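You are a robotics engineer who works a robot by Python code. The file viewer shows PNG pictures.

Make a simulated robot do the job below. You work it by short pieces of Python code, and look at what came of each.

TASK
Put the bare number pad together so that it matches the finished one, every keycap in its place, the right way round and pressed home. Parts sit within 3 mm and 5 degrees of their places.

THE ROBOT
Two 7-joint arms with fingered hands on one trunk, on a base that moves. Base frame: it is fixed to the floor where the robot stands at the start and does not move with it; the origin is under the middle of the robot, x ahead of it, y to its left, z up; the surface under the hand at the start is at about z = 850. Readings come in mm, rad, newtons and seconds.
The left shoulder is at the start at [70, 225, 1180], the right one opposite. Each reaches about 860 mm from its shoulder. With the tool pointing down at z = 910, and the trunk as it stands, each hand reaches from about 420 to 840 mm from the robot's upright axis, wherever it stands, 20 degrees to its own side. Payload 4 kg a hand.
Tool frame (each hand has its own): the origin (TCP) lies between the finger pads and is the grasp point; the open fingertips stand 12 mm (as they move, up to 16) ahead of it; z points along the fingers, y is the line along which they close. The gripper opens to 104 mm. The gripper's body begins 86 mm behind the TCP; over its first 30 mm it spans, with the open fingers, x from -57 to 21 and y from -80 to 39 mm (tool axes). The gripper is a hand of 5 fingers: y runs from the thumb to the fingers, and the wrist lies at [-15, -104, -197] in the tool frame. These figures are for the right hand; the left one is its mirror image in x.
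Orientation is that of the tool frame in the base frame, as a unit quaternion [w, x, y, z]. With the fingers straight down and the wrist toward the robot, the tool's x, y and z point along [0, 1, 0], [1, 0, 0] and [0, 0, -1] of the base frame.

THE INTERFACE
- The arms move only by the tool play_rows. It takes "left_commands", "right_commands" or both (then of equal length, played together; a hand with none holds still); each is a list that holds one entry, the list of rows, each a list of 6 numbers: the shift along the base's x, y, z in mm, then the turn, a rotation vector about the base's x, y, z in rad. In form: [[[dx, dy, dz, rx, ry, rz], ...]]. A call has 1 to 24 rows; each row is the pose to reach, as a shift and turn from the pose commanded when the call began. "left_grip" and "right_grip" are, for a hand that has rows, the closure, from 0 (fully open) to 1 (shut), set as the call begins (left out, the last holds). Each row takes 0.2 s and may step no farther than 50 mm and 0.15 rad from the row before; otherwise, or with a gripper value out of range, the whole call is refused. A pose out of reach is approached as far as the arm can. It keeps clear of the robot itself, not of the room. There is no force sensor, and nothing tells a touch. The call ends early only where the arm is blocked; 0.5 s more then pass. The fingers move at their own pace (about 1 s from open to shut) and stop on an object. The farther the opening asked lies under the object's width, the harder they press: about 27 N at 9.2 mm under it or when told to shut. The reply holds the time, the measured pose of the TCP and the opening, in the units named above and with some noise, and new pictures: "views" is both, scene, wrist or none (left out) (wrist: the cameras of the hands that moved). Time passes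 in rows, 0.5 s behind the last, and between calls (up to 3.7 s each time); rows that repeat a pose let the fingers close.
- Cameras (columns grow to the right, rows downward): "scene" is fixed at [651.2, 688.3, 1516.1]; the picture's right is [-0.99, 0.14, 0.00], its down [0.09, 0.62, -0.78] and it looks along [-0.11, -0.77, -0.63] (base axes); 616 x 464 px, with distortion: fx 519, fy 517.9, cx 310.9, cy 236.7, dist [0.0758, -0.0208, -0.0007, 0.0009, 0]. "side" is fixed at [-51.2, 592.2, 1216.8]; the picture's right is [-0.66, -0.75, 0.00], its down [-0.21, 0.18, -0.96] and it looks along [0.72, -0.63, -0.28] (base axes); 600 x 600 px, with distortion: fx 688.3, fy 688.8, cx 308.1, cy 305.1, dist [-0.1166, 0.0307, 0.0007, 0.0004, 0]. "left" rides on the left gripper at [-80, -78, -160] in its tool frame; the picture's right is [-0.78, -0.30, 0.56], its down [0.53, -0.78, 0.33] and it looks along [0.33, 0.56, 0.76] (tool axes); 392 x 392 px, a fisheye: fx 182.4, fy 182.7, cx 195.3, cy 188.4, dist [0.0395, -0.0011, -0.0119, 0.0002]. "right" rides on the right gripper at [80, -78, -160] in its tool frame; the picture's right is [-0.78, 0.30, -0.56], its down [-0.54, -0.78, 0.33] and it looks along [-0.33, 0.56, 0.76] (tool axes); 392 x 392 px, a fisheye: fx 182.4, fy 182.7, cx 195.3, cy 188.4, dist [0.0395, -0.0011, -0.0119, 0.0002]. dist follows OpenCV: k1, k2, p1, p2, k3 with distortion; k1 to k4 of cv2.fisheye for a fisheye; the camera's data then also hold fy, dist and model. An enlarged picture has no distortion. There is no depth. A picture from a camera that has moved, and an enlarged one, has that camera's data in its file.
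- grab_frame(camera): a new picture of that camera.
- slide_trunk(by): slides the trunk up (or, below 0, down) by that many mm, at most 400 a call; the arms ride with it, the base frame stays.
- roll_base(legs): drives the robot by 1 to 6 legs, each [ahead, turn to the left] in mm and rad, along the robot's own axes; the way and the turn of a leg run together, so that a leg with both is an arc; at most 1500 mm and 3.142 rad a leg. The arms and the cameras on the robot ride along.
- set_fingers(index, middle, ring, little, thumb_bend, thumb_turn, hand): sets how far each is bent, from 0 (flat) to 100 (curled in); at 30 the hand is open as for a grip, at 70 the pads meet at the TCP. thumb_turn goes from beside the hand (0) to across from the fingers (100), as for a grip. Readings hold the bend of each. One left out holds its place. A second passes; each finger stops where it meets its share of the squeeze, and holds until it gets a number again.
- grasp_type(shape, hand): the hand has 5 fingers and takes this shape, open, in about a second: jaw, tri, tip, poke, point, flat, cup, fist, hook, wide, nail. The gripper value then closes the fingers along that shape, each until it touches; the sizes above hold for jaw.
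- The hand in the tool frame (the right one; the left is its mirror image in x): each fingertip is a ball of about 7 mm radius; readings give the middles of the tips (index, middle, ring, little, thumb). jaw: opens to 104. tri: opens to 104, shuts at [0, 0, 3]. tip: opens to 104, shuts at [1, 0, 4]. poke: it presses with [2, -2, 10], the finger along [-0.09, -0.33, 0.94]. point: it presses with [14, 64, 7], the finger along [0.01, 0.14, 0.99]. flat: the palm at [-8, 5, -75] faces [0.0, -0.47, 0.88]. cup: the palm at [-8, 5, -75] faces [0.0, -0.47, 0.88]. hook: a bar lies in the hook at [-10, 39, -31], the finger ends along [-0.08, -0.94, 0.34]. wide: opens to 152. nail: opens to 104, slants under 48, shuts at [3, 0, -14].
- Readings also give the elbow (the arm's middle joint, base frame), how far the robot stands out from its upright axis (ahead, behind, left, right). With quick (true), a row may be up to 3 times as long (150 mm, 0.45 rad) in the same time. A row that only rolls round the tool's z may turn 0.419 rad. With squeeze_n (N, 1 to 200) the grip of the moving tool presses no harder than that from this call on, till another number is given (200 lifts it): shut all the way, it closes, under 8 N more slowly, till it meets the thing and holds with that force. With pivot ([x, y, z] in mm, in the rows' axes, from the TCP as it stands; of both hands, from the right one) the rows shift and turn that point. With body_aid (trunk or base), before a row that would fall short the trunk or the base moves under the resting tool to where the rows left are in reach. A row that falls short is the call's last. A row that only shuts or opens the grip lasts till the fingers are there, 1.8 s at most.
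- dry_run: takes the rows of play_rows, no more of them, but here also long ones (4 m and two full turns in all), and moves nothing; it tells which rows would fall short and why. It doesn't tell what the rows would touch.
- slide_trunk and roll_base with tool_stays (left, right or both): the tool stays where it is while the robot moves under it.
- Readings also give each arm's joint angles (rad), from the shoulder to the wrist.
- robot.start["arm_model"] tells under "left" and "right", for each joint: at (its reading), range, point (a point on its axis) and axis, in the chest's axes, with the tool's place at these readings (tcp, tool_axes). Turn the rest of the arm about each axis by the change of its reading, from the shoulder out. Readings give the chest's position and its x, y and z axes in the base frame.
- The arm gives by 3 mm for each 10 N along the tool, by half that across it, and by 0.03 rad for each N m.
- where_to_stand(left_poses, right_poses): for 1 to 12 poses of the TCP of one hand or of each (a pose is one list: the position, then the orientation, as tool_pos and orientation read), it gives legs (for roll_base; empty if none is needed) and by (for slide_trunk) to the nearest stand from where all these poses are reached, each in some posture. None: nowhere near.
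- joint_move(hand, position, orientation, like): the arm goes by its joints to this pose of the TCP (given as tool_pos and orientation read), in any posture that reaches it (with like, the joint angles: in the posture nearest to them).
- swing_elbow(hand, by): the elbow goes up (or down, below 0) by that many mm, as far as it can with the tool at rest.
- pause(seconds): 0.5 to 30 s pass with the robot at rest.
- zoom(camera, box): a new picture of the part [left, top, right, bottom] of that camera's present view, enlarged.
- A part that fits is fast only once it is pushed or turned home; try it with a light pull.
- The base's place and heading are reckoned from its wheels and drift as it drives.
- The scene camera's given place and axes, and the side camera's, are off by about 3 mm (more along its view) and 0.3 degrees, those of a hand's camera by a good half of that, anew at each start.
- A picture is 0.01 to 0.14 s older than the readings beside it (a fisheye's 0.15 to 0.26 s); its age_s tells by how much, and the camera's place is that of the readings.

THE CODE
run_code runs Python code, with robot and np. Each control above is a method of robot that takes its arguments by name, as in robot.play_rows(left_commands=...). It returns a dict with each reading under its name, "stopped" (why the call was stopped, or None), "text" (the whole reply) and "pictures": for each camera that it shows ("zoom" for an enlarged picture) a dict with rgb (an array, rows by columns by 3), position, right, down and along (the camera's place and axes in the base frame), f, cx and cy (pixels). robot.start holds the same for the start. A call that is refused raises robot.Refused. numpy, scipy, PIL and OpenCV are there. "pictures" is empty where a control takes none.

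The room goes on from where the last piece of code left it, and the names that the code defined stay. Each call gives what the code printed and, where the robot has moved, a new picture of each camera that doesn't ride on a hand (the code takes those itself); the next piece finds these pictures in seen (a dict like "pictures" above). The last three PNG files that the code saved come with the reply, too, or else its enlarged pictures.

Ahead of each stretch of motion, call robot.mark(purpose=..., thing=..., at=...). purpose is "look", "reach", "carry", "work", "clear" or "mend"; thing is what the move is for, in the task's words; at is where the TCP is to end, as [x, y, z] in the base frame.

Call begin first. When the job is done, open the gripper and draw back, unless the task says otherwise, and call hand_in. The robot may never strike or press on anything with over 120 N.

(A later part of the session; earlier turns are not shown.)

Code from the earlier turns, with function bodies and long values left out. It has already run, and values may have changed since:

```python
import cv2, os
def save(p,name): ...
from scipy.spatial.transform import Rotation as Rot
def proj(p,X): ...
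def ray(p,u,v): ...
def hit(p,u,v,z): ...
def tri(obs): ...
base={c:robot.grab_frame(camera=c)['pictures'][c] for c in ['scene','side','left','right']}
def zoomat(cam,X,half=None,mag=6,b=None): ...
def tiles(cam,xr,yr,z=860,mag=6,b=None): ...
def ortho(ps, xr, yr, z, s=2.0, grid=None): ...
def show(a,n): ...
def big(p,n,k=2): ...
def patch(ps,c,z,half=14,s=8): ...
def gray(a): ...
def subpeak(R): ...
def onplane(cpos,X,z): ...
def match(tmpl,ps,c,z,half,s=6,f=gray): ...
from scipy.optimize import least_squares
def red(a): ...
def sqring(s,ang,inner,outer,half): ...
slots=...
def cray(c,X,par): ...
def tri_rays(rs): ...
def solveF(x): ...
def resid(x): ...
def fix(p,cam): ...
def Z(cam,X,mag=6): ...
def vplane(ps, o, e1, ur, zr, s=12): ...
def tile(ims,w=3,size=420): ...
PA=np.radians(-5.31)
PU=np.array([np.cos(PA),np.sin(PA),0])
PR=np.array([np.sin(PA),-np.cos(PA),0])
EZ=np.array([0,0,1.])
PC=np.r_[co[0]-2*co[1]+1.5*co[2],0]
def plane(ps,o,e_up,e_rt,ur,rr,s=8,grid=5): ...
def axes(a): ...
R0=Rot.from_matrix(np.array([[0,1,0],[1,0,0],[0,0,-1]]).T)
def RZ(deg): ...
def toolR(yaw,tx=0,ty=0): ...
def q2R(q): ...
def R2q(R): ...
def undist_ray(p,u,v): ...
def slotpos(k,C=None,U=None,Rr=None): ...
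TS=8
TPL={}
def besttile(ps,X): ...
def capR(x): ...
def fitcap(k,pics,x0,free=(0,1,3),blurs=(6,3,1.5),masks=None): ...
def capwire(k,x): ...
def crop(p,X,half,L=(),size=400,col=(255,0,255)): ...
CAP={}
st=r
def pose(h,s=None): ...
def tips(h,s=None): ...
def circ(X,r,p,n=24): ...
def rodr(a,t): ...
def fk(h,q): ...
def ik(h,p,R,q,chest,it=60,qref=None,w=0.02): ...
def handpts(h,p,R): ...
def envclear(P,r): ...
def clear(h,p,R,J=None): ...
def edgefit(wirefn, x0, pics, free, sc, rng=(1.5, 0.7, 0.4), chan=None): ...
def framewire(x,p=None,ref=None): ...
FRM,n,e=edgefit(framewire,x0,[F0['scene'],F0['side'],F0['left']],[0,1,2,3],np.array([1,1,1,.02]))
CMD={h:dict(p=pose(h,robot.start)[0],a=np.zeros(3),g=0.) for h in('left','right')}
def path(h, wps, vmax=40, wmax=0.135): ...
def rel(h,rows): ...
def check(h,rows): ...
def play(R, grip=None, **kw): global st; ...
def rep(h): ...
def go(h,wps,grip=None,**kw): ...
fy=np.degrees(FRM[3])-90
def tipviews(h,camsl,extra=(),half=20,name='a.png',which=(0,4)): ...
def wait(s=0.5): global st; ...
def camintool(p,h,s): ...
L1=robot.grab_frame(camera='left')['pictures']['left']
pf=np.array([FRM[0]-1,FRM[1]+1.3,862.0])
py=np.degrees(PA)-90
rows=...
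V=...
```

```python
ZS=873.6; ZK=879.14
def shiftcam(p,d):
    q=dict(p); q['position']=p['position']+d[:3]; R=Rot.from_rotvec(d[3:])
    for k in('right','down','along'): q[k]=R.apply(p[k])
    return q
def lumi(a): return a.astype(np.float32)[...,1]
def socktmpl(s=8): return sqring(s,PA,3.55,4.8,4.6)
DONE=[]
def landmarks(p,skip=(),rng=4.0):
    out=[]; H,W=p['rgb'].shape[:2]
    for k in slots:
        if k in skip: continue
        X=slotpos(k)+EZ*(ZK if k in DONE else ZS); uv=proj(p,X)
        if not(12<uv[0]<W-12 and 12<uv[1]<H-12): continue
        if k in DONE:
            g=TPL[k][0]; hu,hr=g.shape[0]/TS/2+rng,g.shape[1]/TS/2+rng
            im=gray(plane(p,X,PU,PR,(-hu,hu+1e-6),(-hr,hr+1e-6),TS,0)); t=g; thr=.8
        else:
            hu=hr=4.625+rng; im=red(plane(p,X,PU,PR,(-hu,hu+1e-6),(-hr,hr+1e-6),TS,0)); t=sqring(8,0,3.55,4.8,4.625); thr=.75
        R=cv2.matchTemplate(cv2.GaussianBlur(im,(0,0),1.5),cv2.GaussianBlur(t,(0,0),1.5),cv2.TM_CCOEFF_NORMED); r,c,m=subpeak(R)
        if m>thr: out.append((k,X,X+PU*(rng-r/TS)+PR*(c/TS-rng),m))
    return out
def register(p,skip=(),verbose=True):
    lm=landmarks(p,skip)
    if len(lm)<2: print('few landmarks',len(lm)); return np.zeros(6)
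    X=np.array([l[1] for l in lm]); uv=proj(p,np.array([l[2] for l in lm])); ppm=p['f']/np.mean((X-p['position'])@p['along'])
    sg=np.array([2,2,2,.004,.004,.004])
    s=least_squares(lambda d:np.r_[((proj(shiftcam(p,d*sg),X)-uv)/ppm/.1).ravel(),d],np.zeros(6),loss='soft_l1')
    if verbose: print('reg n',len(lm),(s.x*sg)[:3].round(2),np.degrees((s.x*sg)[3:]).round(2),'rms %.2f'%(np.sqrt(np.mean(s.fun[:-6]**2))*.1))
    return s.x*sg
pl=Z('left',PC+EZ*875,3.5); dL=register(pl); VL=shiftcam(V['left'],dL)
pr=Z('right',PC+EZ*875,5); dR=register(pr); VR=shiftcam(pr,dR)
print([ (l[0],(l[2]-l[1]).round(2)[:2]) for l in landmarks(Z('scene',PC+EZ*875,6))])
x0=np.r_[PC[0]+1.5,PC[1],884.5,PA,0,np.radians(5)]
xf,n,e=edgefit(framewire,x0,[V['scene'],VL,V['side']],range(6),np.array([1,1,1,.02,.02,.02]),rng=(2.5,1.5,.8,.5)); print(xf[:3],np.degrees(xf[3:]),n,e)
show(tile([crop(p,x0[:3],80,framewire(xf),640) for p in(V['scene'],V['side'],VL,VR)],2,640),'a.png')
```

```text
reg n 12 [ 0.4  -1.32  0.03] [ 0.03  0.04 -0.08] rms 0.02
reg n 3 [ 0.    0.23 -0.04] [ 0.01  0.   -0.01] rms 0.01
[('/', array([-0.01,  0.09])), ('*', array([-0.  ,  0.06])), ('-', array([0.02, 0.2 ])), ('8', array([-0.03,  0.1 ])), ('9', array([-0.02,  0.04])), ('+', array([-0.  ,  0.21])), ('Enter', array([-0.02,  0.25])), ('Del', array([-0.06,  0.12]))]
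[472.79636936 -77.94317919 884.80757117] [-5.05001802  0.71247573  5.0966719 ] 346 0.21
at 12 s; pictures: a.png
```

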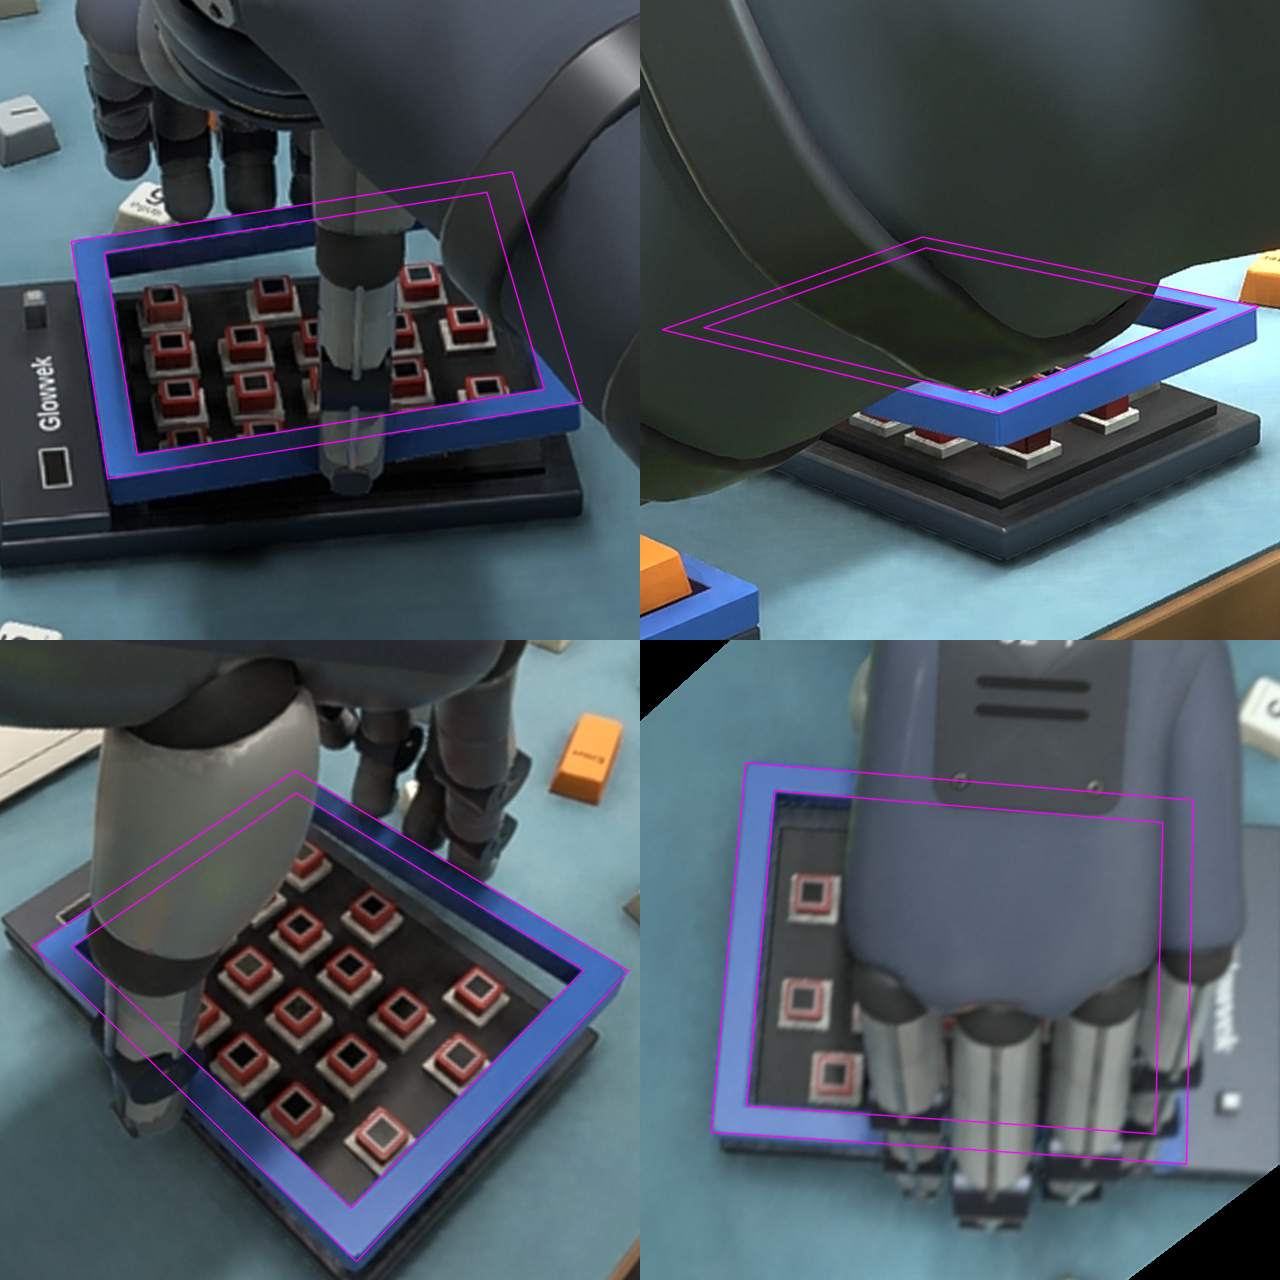

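```python
def toang(R,near):
    z,x,y=(R0.inv()*R).as_euler('ZXY',degrees=True); yaw=-z; yaw+=360*np.round((near-yaw)/360); return np.array([yaw,x,y])
def corrected(h,xo,xd,tilt=True):
    # command that takes the held thing from pose xo to xd
    dR=capR(xd)*capR(xo).inv() if tilt else Rot.from_euler('z',xd[3]-xo[3])
    return xd[:3]+dR.apply(CMD[h]['p']-xo[:3]),toang(dR*CMD[h]['R'],CMD[h]['a'][0])
xd=np.r_[PC[:2]-0.2*PU[:2],877.5,PA,0,0]
p,a=corrected('left',xf,xd); print(p,a)
go('left',[(p+[0,0,3],a,2.5),(p,a,1.5)]); wait()
def lookframe(x0):
    V={c:Z(c,x0[:3],3.5 if c!='left' else 2.2) for c in('scene','side','left')}
    VL=shiftcam(V['left'],register(Z('left',PC+EZ*875,3.5)))
    xf,n,e=edgefit(framewire,x0,[V['scene'],VL,V['side']],range(6),np.array([1,1,1,.02,.02,.02]),rng=(2,1.2,.8,.5)); print('du,dr',((xf[:3]-PC)@PU).round(2),((xf[:3]-PC)@PR).round(2),'z',xf[2].round(2),np.degrees(xf[3:]-[PA,0,0]).round(2),n,e)
    show(tile([crop(p,x0[:3],80,framewire(xf),640) for p in(V['scene'],V['side'],VL)],2,640),'a.png'); return xf
xf=lookframe(xd)
```

```text
[468.36027786 -77.86799534 880.50355731] [-95.58064069  -0.23743102   5.14076493]
left t 13.9 [469.2 -76.9 881. ] err [0.8 1.  0.5] [-0.08  0.2   0.17] w 93.5 idx [-6.  54.1  3.6] th [  0.5 -53.2   3.2]
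reg n 12 [ 0.91 -2.24  0.05] [ 0.08 -0.02  0.01] rms 0.02
du,dr -0.03 0.62 z 877.74 [0.15 0.42 0.41] 374 0.17
at 14 s; pictures: scene, side, a.png
```

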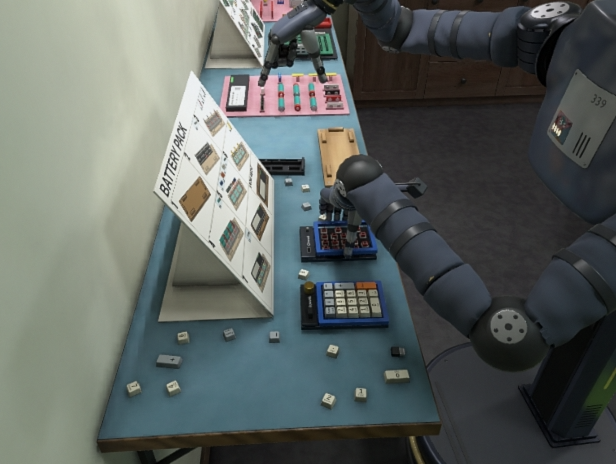

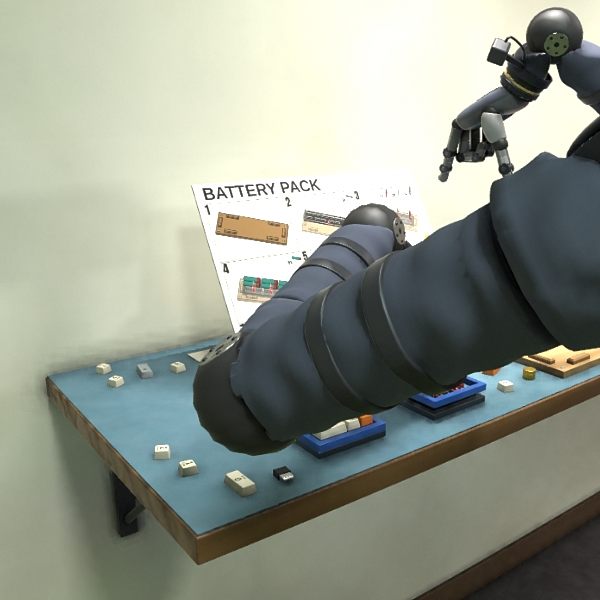

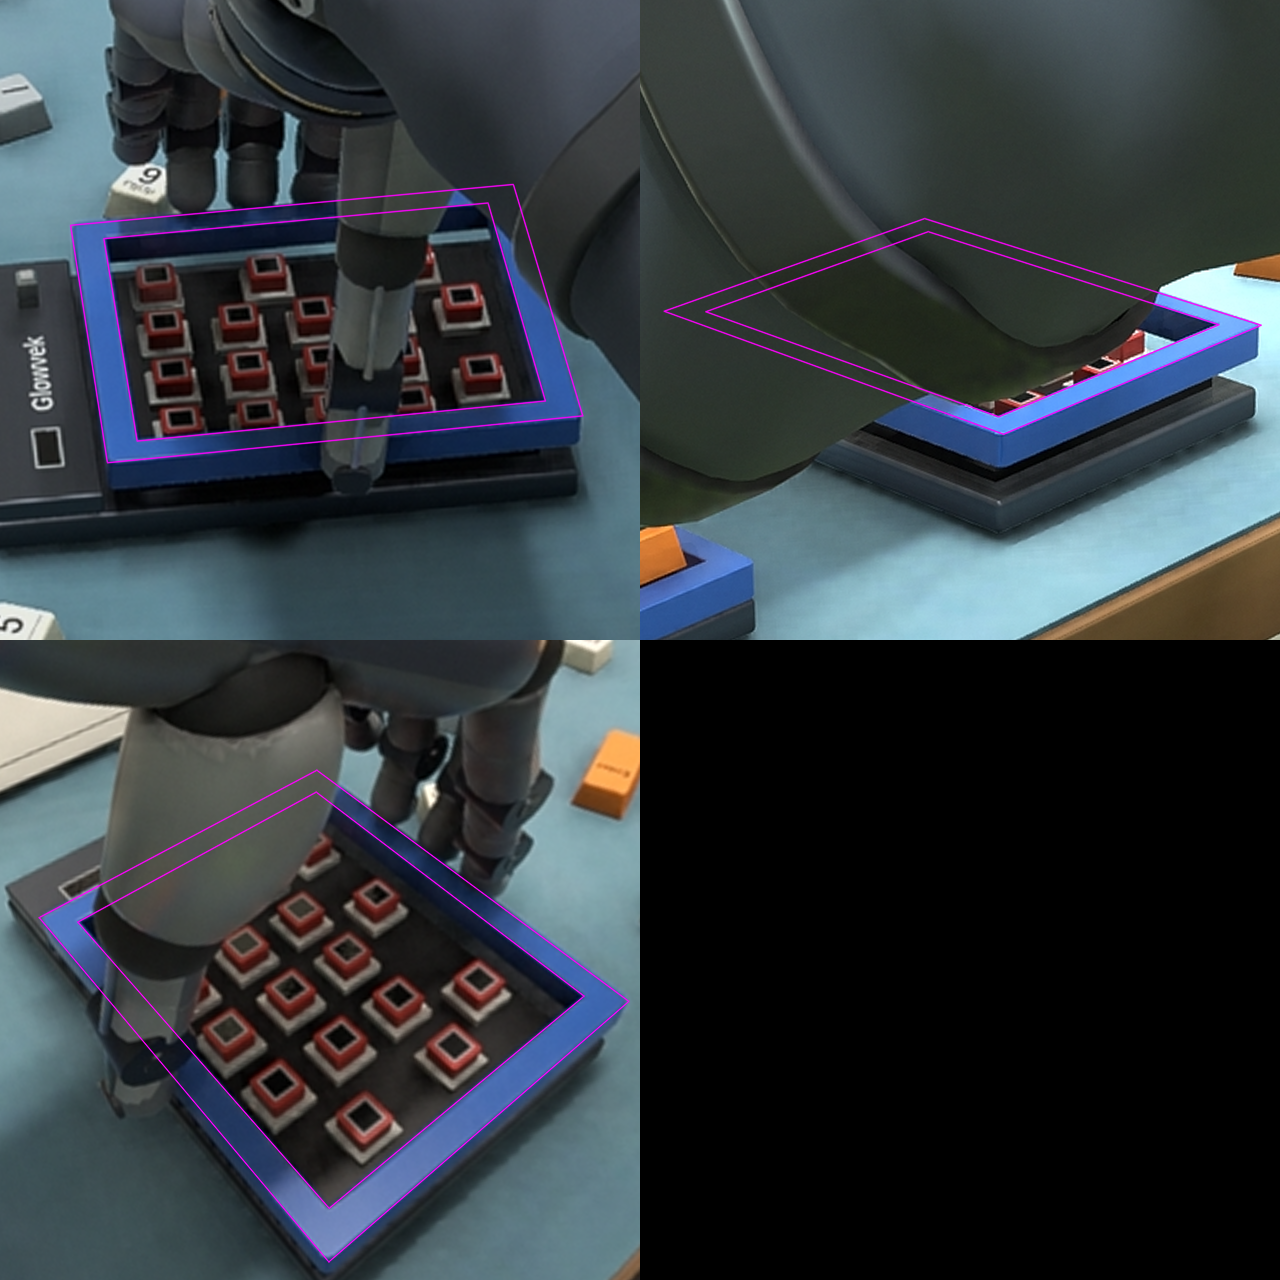

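```python
robot.mark(purpose='work',thing='blue frame',at=[468,-77,871])
p=CMD['left']['p']-0.5*PR-0.1*PU
go('left',[(p-EZ*2,None,2),(p-EZ*9.7,None,2)]); wait(); rep('left')
xf=lookframe(np.r_[PC[:2],870.3,PA,0,0])
```

```text
left t 15.8 [468.3 -77.  872.4] err [-0.   0.4  1.6] [-0.45 -0.01  0.39] w 93.4 idx [-6.8 53.1  4.5] th [  0.5 -53.2   3.2]
left t 16.3 [468.3 -77.1 872.4] err [-0.   0.3  1.6] [-0.45 -0.01  0.39] w 93.4 idx [-6.8 53.1  4.5] th [  0.5 -53.2   3.2]
reg n 10 [ 1.23 -2.43  1.33] [ 0.09 -0.03  0.04] rms 0.02
du,dr 0.28 0.15 z 870.25 [ 0.14  0.03 -0.24] 371 0.19
at 16 s; pictures: scene, side, a.png
```

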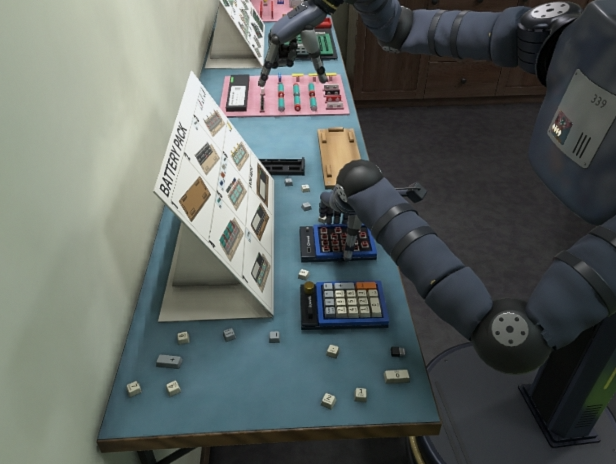

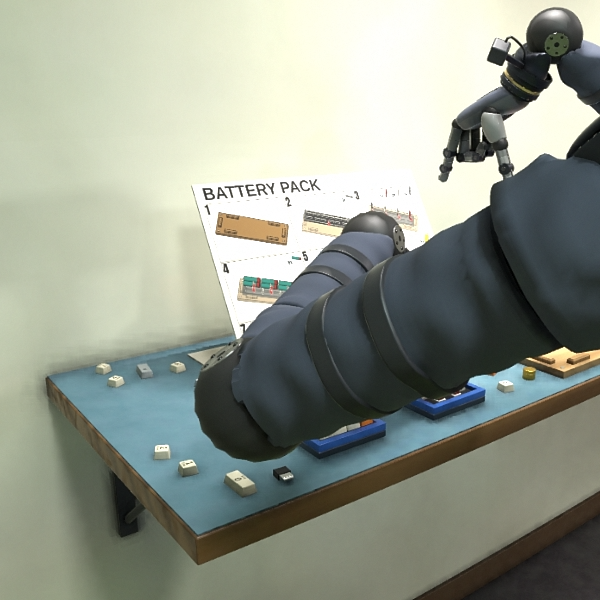

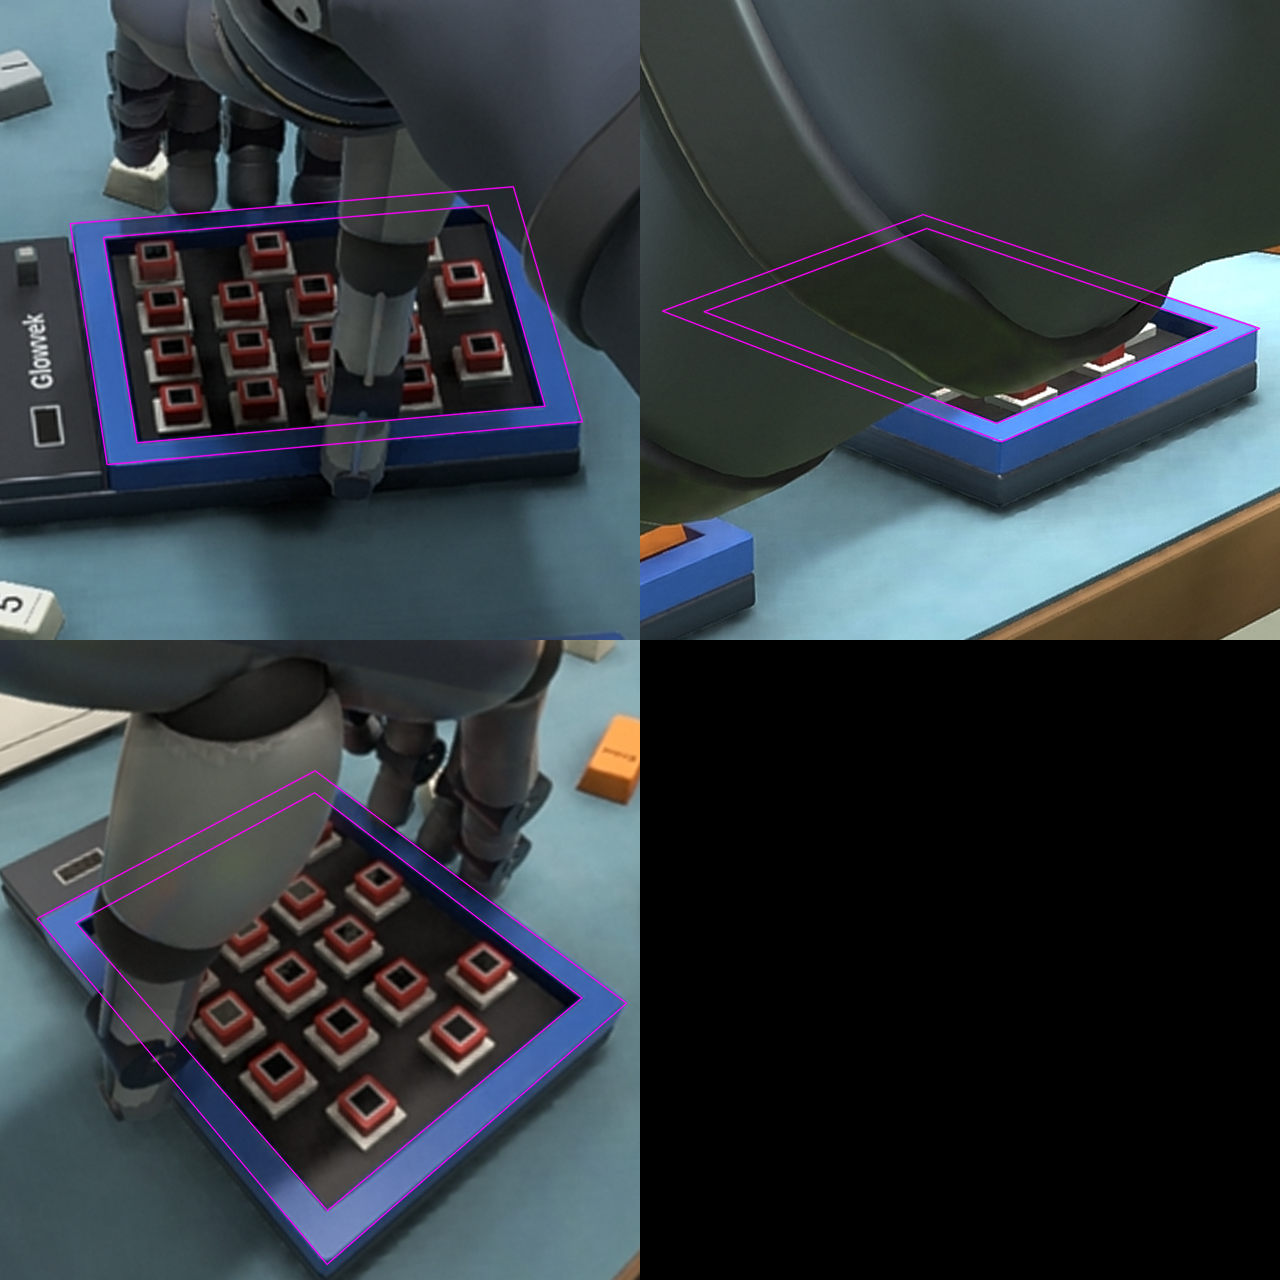

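```python
p=CMD['left']['p'].copy()
go('left',[(p-EZ*3,None,1.5),(p-EZ*3,None)]); 
go('left',[(p+EZ*4.2,None,2.5)]); wait(); rep('left')
xf=lookframe(np.r_[PC[:2],871,PA,0,0])
ps=Z('scene',PC+EZ*875,6); print([ (l[0],(l[2]-l[1]).round(2)[:2]) for l in landmarks(ps)])
big(Z('side',PC-PU*50+EZ*865,9),'b.png')
```

```text
left t 16.9 [468.2 -77.3 871.9] err [-0.1  0.1  4.1] [-0.57 -0.12  0.38] w 93.3 idx [-6.8 53.1  4.5] th [  0.5 -53.2   3.2]
left t 17.8 [469.2 -77.4 874.6] err [ 0.9 -0.  -0.4] [-0.2   0.09  0.17] w 94.4 idx [-6.8 53.1  4.5] th [ -0.5 -53.7   3.8]
left t 18.3 [469.2 -77.5 874.8] err [ 0.9 -0.1 -0.2] [-0.2   0.2   0.17] w 93.6 idx [-6.8 53.1  4.5] th [  0.3 -53.1   2.8]
reg n 11 [-0.22 -0.62  1.35] [ 0.06 -0.02  0.03] rms 0.02
du,dr -0.13 0.33 z 871.35 [0.14 0.33 1.1 ] 374 0.18
[('Num', array([-0.08,  0.08])), ('/', array([-0.07,  0.14])), ('*', array([-0.02,  0.11])), ('-', array([-0.  ,  0.06])), ('7', array([0.01, 0.18])), ('8', array([-0.03,  0.1 ])), ('9', array([-0.05,  0.04])), ('+', array([-0.04,  0.05])), ('6', array([-0.03,  0.04])), ('0', array([0.02, 0.16])), ('Del', array([0.  , 0.12]))]
at 18 s; pictures: scene, side, a.png, b.png
```

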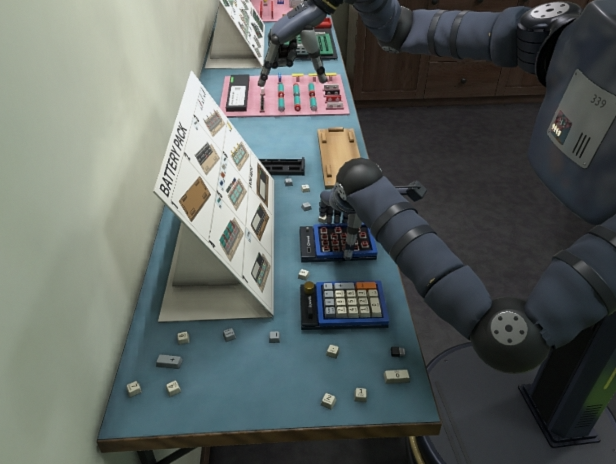

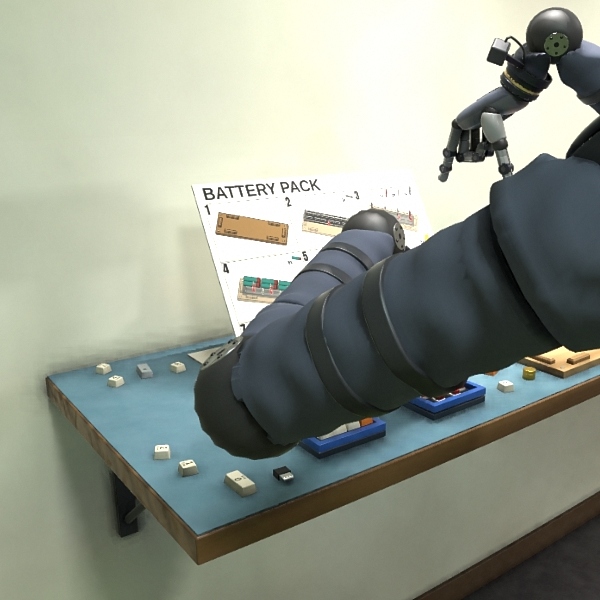

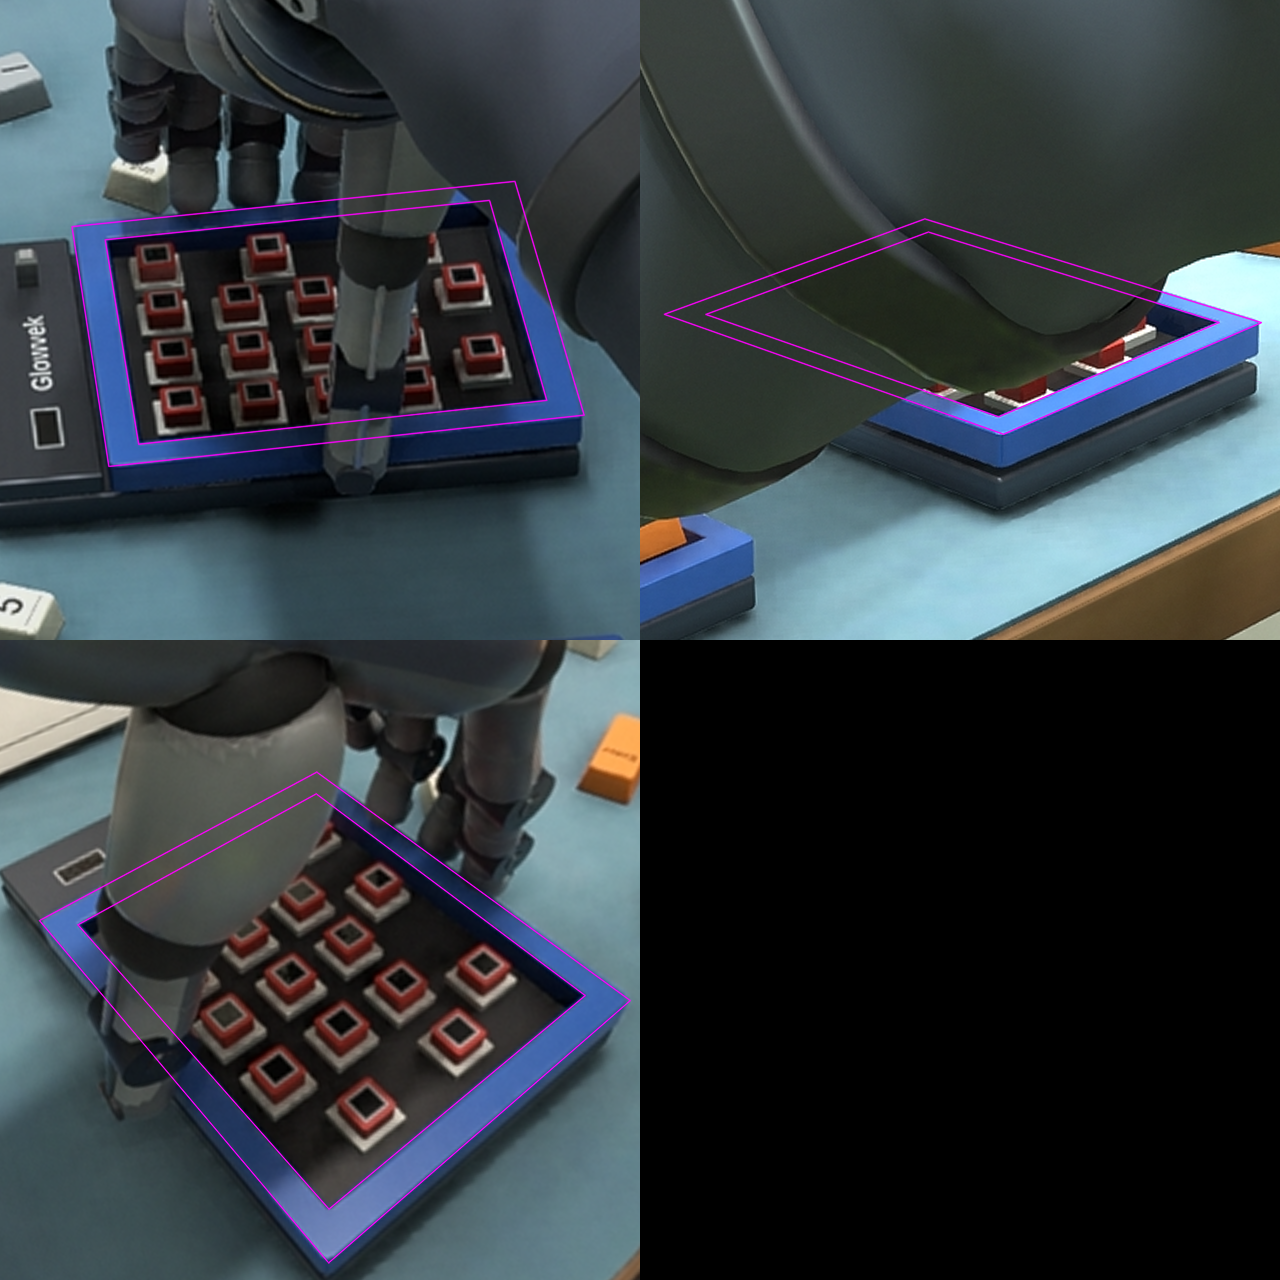

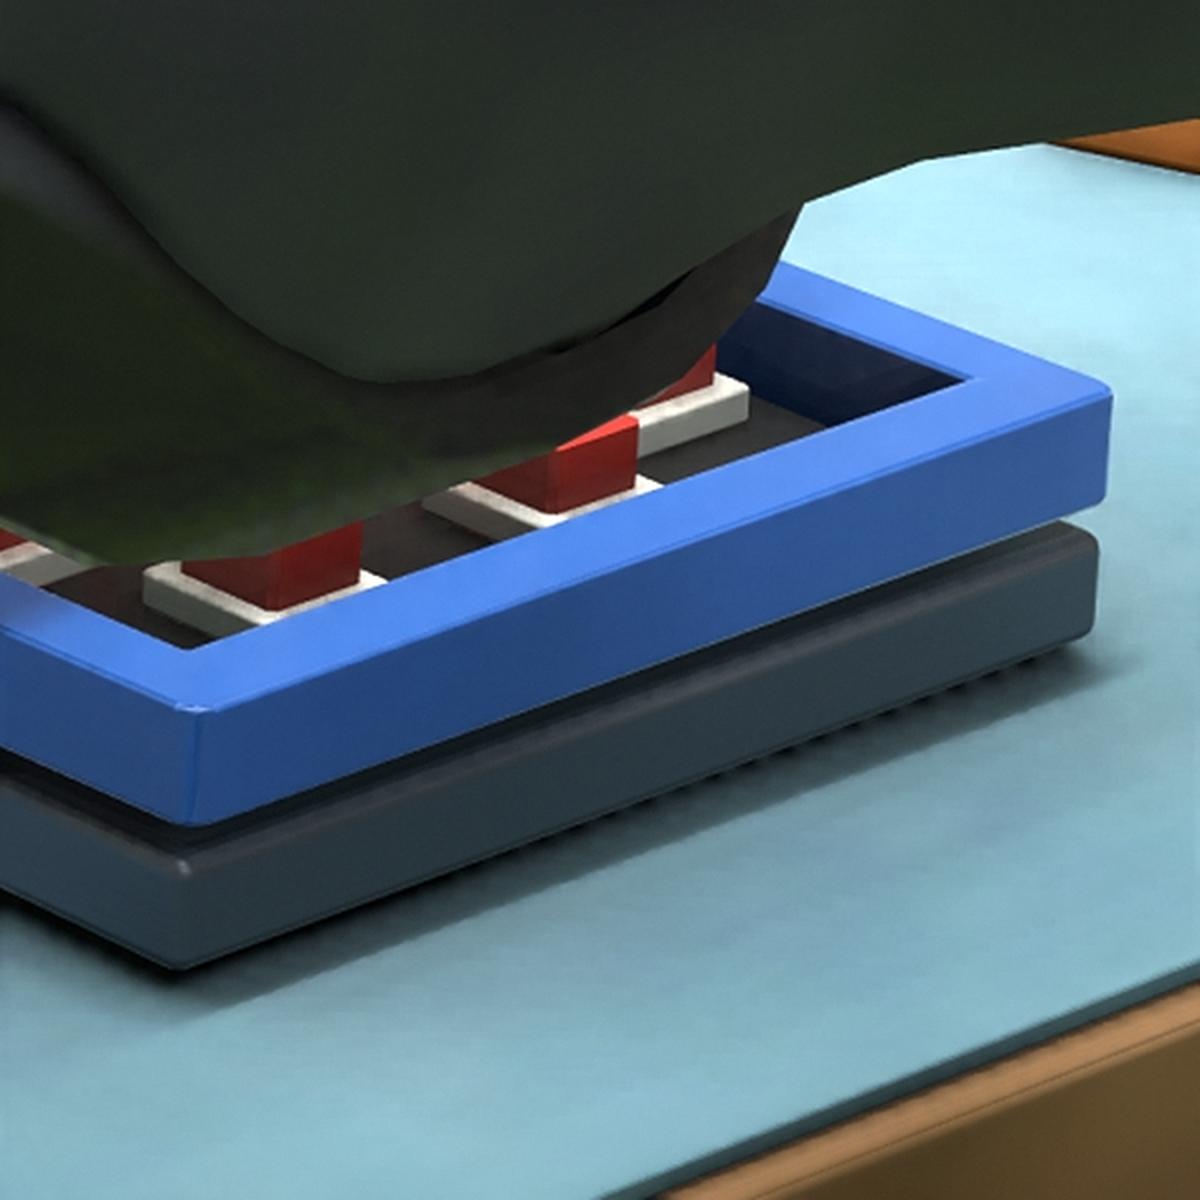

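```python
p=CMD['left']['p'].copy(); print(p)
go('left',[(p-EZ*3,None,3),(p-EZ*12,None,2.5),(p-EZ*12,None)],grip=75,squeeze_n=25)
go('left',[(p-EZ*3,None,4.5),(p,None,3)]); wait(); rep('left')
xf=lookframe(np.r_[PC[:2],870.6,PA,0,0])
big(Z('side',PC-PU*50+EZ*865,9),'a.png',1)
```

```text
[468.30697919 -77.36088662 875.00355731]
left t 19.6 [468.  -78.3 870.8] err [-0.3 -0.9  7.8] [-0.47 -0.47  0.27] w 92.8 idx [-4.5 53.2  3.7] th [  0.8 -52.5   3.4]
left t 20.7 [468.4 -77.7 874.3] err [ 0.1 -0.3 -0.7] [-0.1  -0.03  0.29] w 92.9 idx [-5.9 53.1  4.7] th [  0.8 -52.5   3.4]
left t 21.2 [468.4 -77.7 874.3] err [ 0.1 -0.3 -0.7] [-0.09  0.09  0.29] w 92.9 idx [-5.9 53.1  4.7] th [  0.8 -52.5   3.4]
reg n 11 [-0.27 -0.69  1.3 ] [ 0.04 -0.    0.04] rms 0.01
du,dr -0.19 0.34 z 871.23 [0.33 0.15 0.59] 377 0.17
at 21 s; pictures: scene, side, a.png
```

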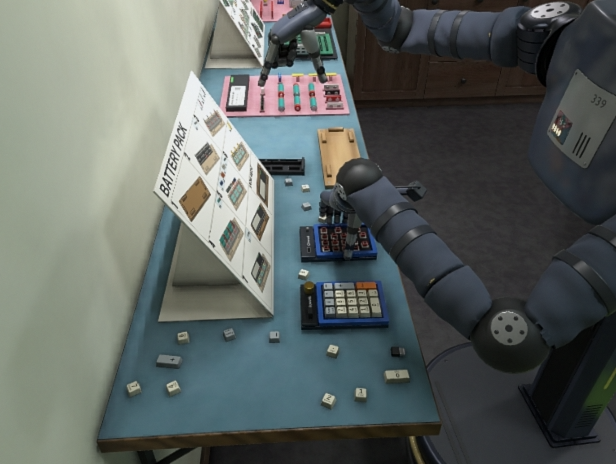

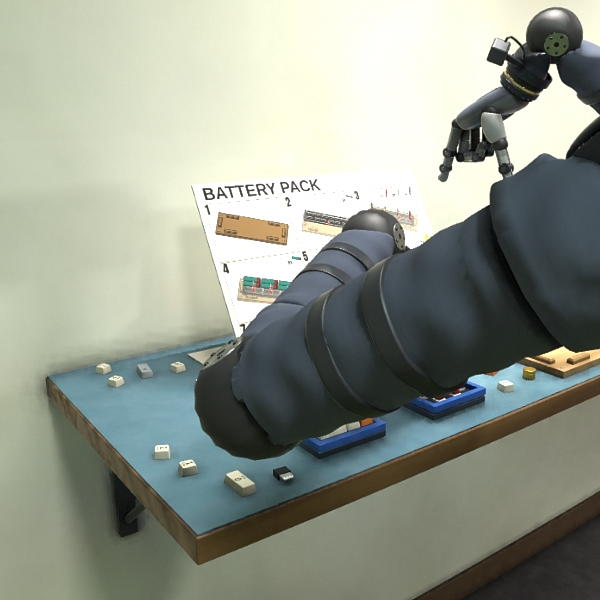

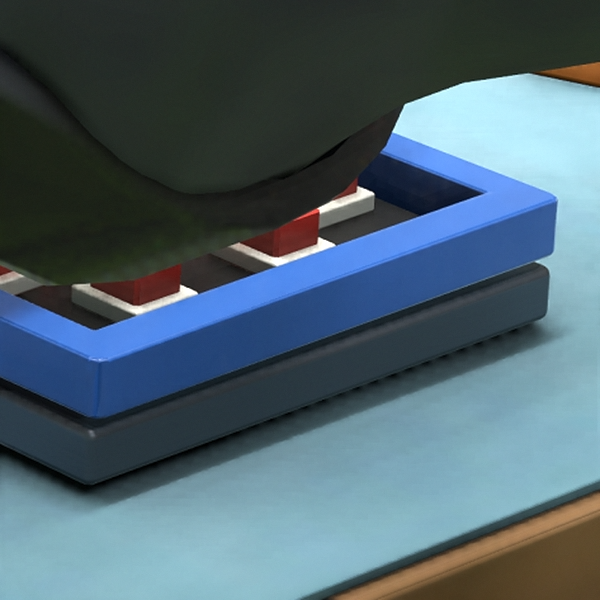

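```python
p=CMD['left']['p'].copy(); a=CMD['left']['a'].copy()
L=robot.grab_frame(camera='left')['pictures']['left']; print(camintool(L,'left',st))
robot.mark(purpose='carry',thing='blue frame',at=(p-EZ*2.5).round().tolist())
go('left',[(p-EZ*2.5,None,2.5)])
robot.mark(purpose='clear',thing='blue frame',at=[513,261,930])
go('left',[(p-EZ*2.5,None)],grip=104)
def hy(k,near): 
    ky=np.degrees(CAP[k][3]); return ky+90*np.round((near-ky)/90)
rows=path('left',[(p+EZ*20,None,12),([475,-20,935],-97,35),([510,240,935],hy('1',-104),40)])
if check('left',rows): play({'left':rows})
st=robot.grasp_type(shape='tip',hand='left'); print(st['text'])
x0=np.r_[PC[:2],870.1,PA,0,0]
V={c:Z(c,x0[:3],4) for c in('scene','side')}; V['right']=Z('right',x0[:3],4); V['right']=shiftcam(V['right'],register(V['right']))
xf,n,e=edgefit(framewire,x0,list(V.values()),range(6),np.array([1,1,1,.02,.02,.02]),rng=(1.2,.8,.5)); print('du,dr',((xf[:3]-PC)@PU).round(2),((xf[:3]-PC)@PR).round(2),'z',xf[2].round(2),np.degrees(xf[3:]-[PA,0,0]).round(2),n,e)
```

```text
(array([ -77.67,  -77.5 , -159.24]), array([[-0.7759, -0.2969,  0.5565],
       [ 0.5362, -0.7753,  0.3339],
       [ 0.3324,  0.5574,  0.7607]]))
left t 21.5 [468.5 -77.1 872.9] err [0.2 0.3 0.4] [-0.1  -0.03  0.29] w 92.9 idx [-5.9 53.1  4.7] th [  0.8 -52.5   3.4]
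left t 23.2 [469.6 -77.4 872.2] err [ 1.3 -0.  -0.3] [-0.1  -0.03  0.29] w 98.5 idx [-6.8 57.6  3. ] th [ -0.3 -58.8   1.6]
rows 12 sign 114 wall 284 every row is in reach
left t 26.0 [510.8 240.6 933.9] err [ 0.8  0.6 -1.1] [-0.36 -0.07 -0.16] w 98.4 idx [-6.8 57.6  3. ] th [ -0.3 -58.8   1.6]
t: 26.9
left_tool_pos: [510.9, 240.2, 933.9]
left_orientation: [0.002, 0.992, -0.124, 0.001]
left_grip_width: 93.8
left_shape: tip
left_bend: [31.0, 90.0, 93.0, 94.0, 33.0, 97.0]
left_fingertips: [[0.2, 58.1, 3.3], [9.1, -4.4, -43.2], [24.9, -6.8, -51.6], [35.1, -9.8, -59.2], [-0.3, -58.8, 1.6]]
left_joint angles: [0.986, 0.829, -0.815, 1.497, 1.787, -1.642, -1.25]
left_elbow: [273.0, 456.0, 1061.6]
right_tool_pos: [544.9, -263.8, 1117.7]
right_orientation: [0.001, 0.707, 0.707, 0.0]
right_grip_width: 104.2
right_shape: tip
right_bend: [30.0, 93.0, 95.0, 96.0, 30.0, 97.0]
right_fingertips: [[0.0, 58.7, 1.1], [-9.1, -4.3, -47.4], [-24.6, -6.5, -54.8], [-35.7, -7.6, -61.4], [0.0, -59.8, 1.9]]
right_joint angles: [1.276, 0.887, -0.724, 1.927, -2.072, 1.773, -2.4]
right_elbow: [282.7, -474.0, 1132.3]
trunk travel left (down, up): [-675.0, 265.0]
robot x, y, heading: [0.5, 1.8, 0.002]
stands out: [613.0, 270.0, 537.0, 553.0]
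chest position: [0.8, 0.1, 1179.2]
chest axes: [[1.0, 0.0, -0.0002], [0.0, 1.0, -0.0001], [0.0002, 0.0001, 1.0]]
few landmarks 0
du,dr -0.07 0.28 z 870.3 [ 0.06 -0.15 -0.33] 459 0.1
at 27 s; pictures: scene, side, 265_zoom.png, 266_zoom.png, 268_zoom.png
```

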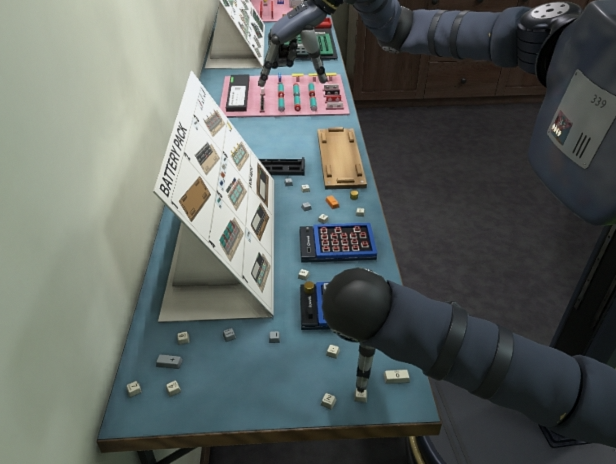

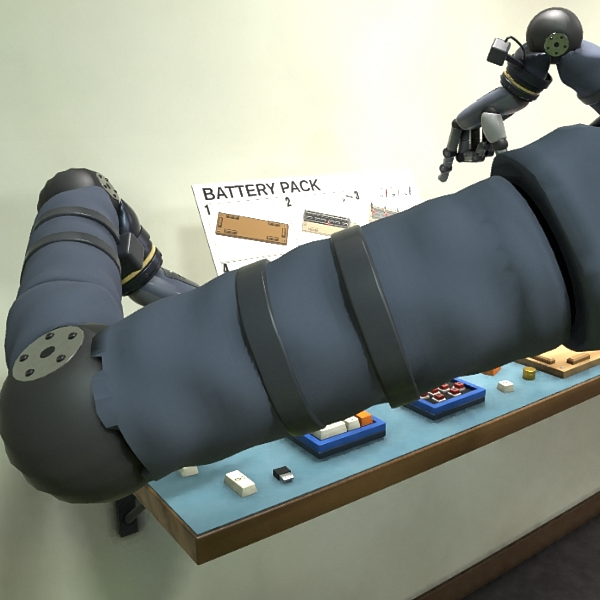

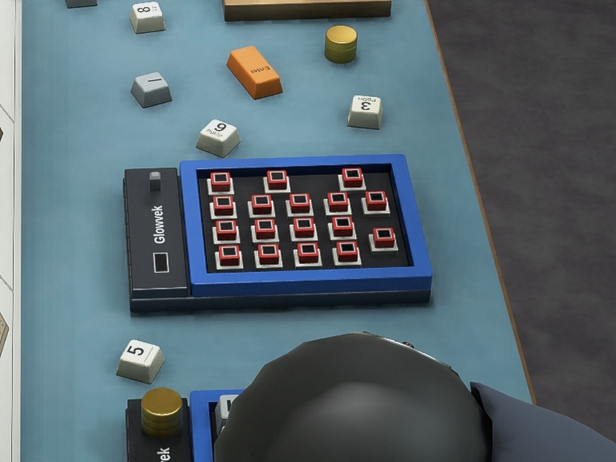

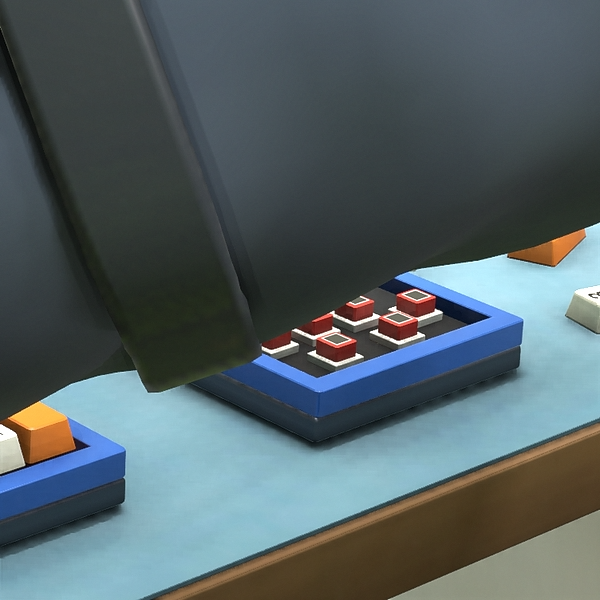

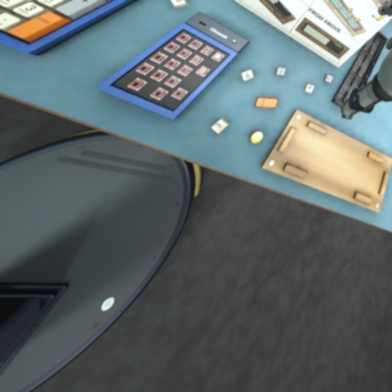

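```python
robot.mark(purpose='reach',thing='keycap 1',at=[513,261,866])
st=robot.swing_elbow(hand='left',by=130); print(st['left_elbow'],st['left_joint angles'])
k='1'; y1=hy(k,-104); c=CAP[k][:3]
go('left',[([c[0],c[1],890],y1,16),([c[0],c[1],878],y1,4)],grip=25,squeeze_n=6); wait(); rep('left'); print(st['left_elbow'])
tipviews('left',['scene','side','left'],capwire(k,CAP[k]),25)
```

```text
[282.9, 479.8, 1194.9] [1.658, 0.935, -1.854, 1.497, 2.299, -1.227, -1.461]
left t 31.4 [513.6 261.7 877. ] err [ 0.2  0.5 -1. ] [-0.13 -0.1  -0.16] w 25.6 idx [-0.2 18.5  4.5] th [  0.4 -19.6   2.4]
left t 31.9 [513.2 261.9 876.7] err [-0.2  0.7 -1.3] [-0.13 -0.1   0.07] w 25.6 idx [-0.2 18.5  4.5] th [  0.4 -19.6   2.4]
[281.1, 477.5, 1171.9]
at 32 s; pictures: scene, side, a.png
```

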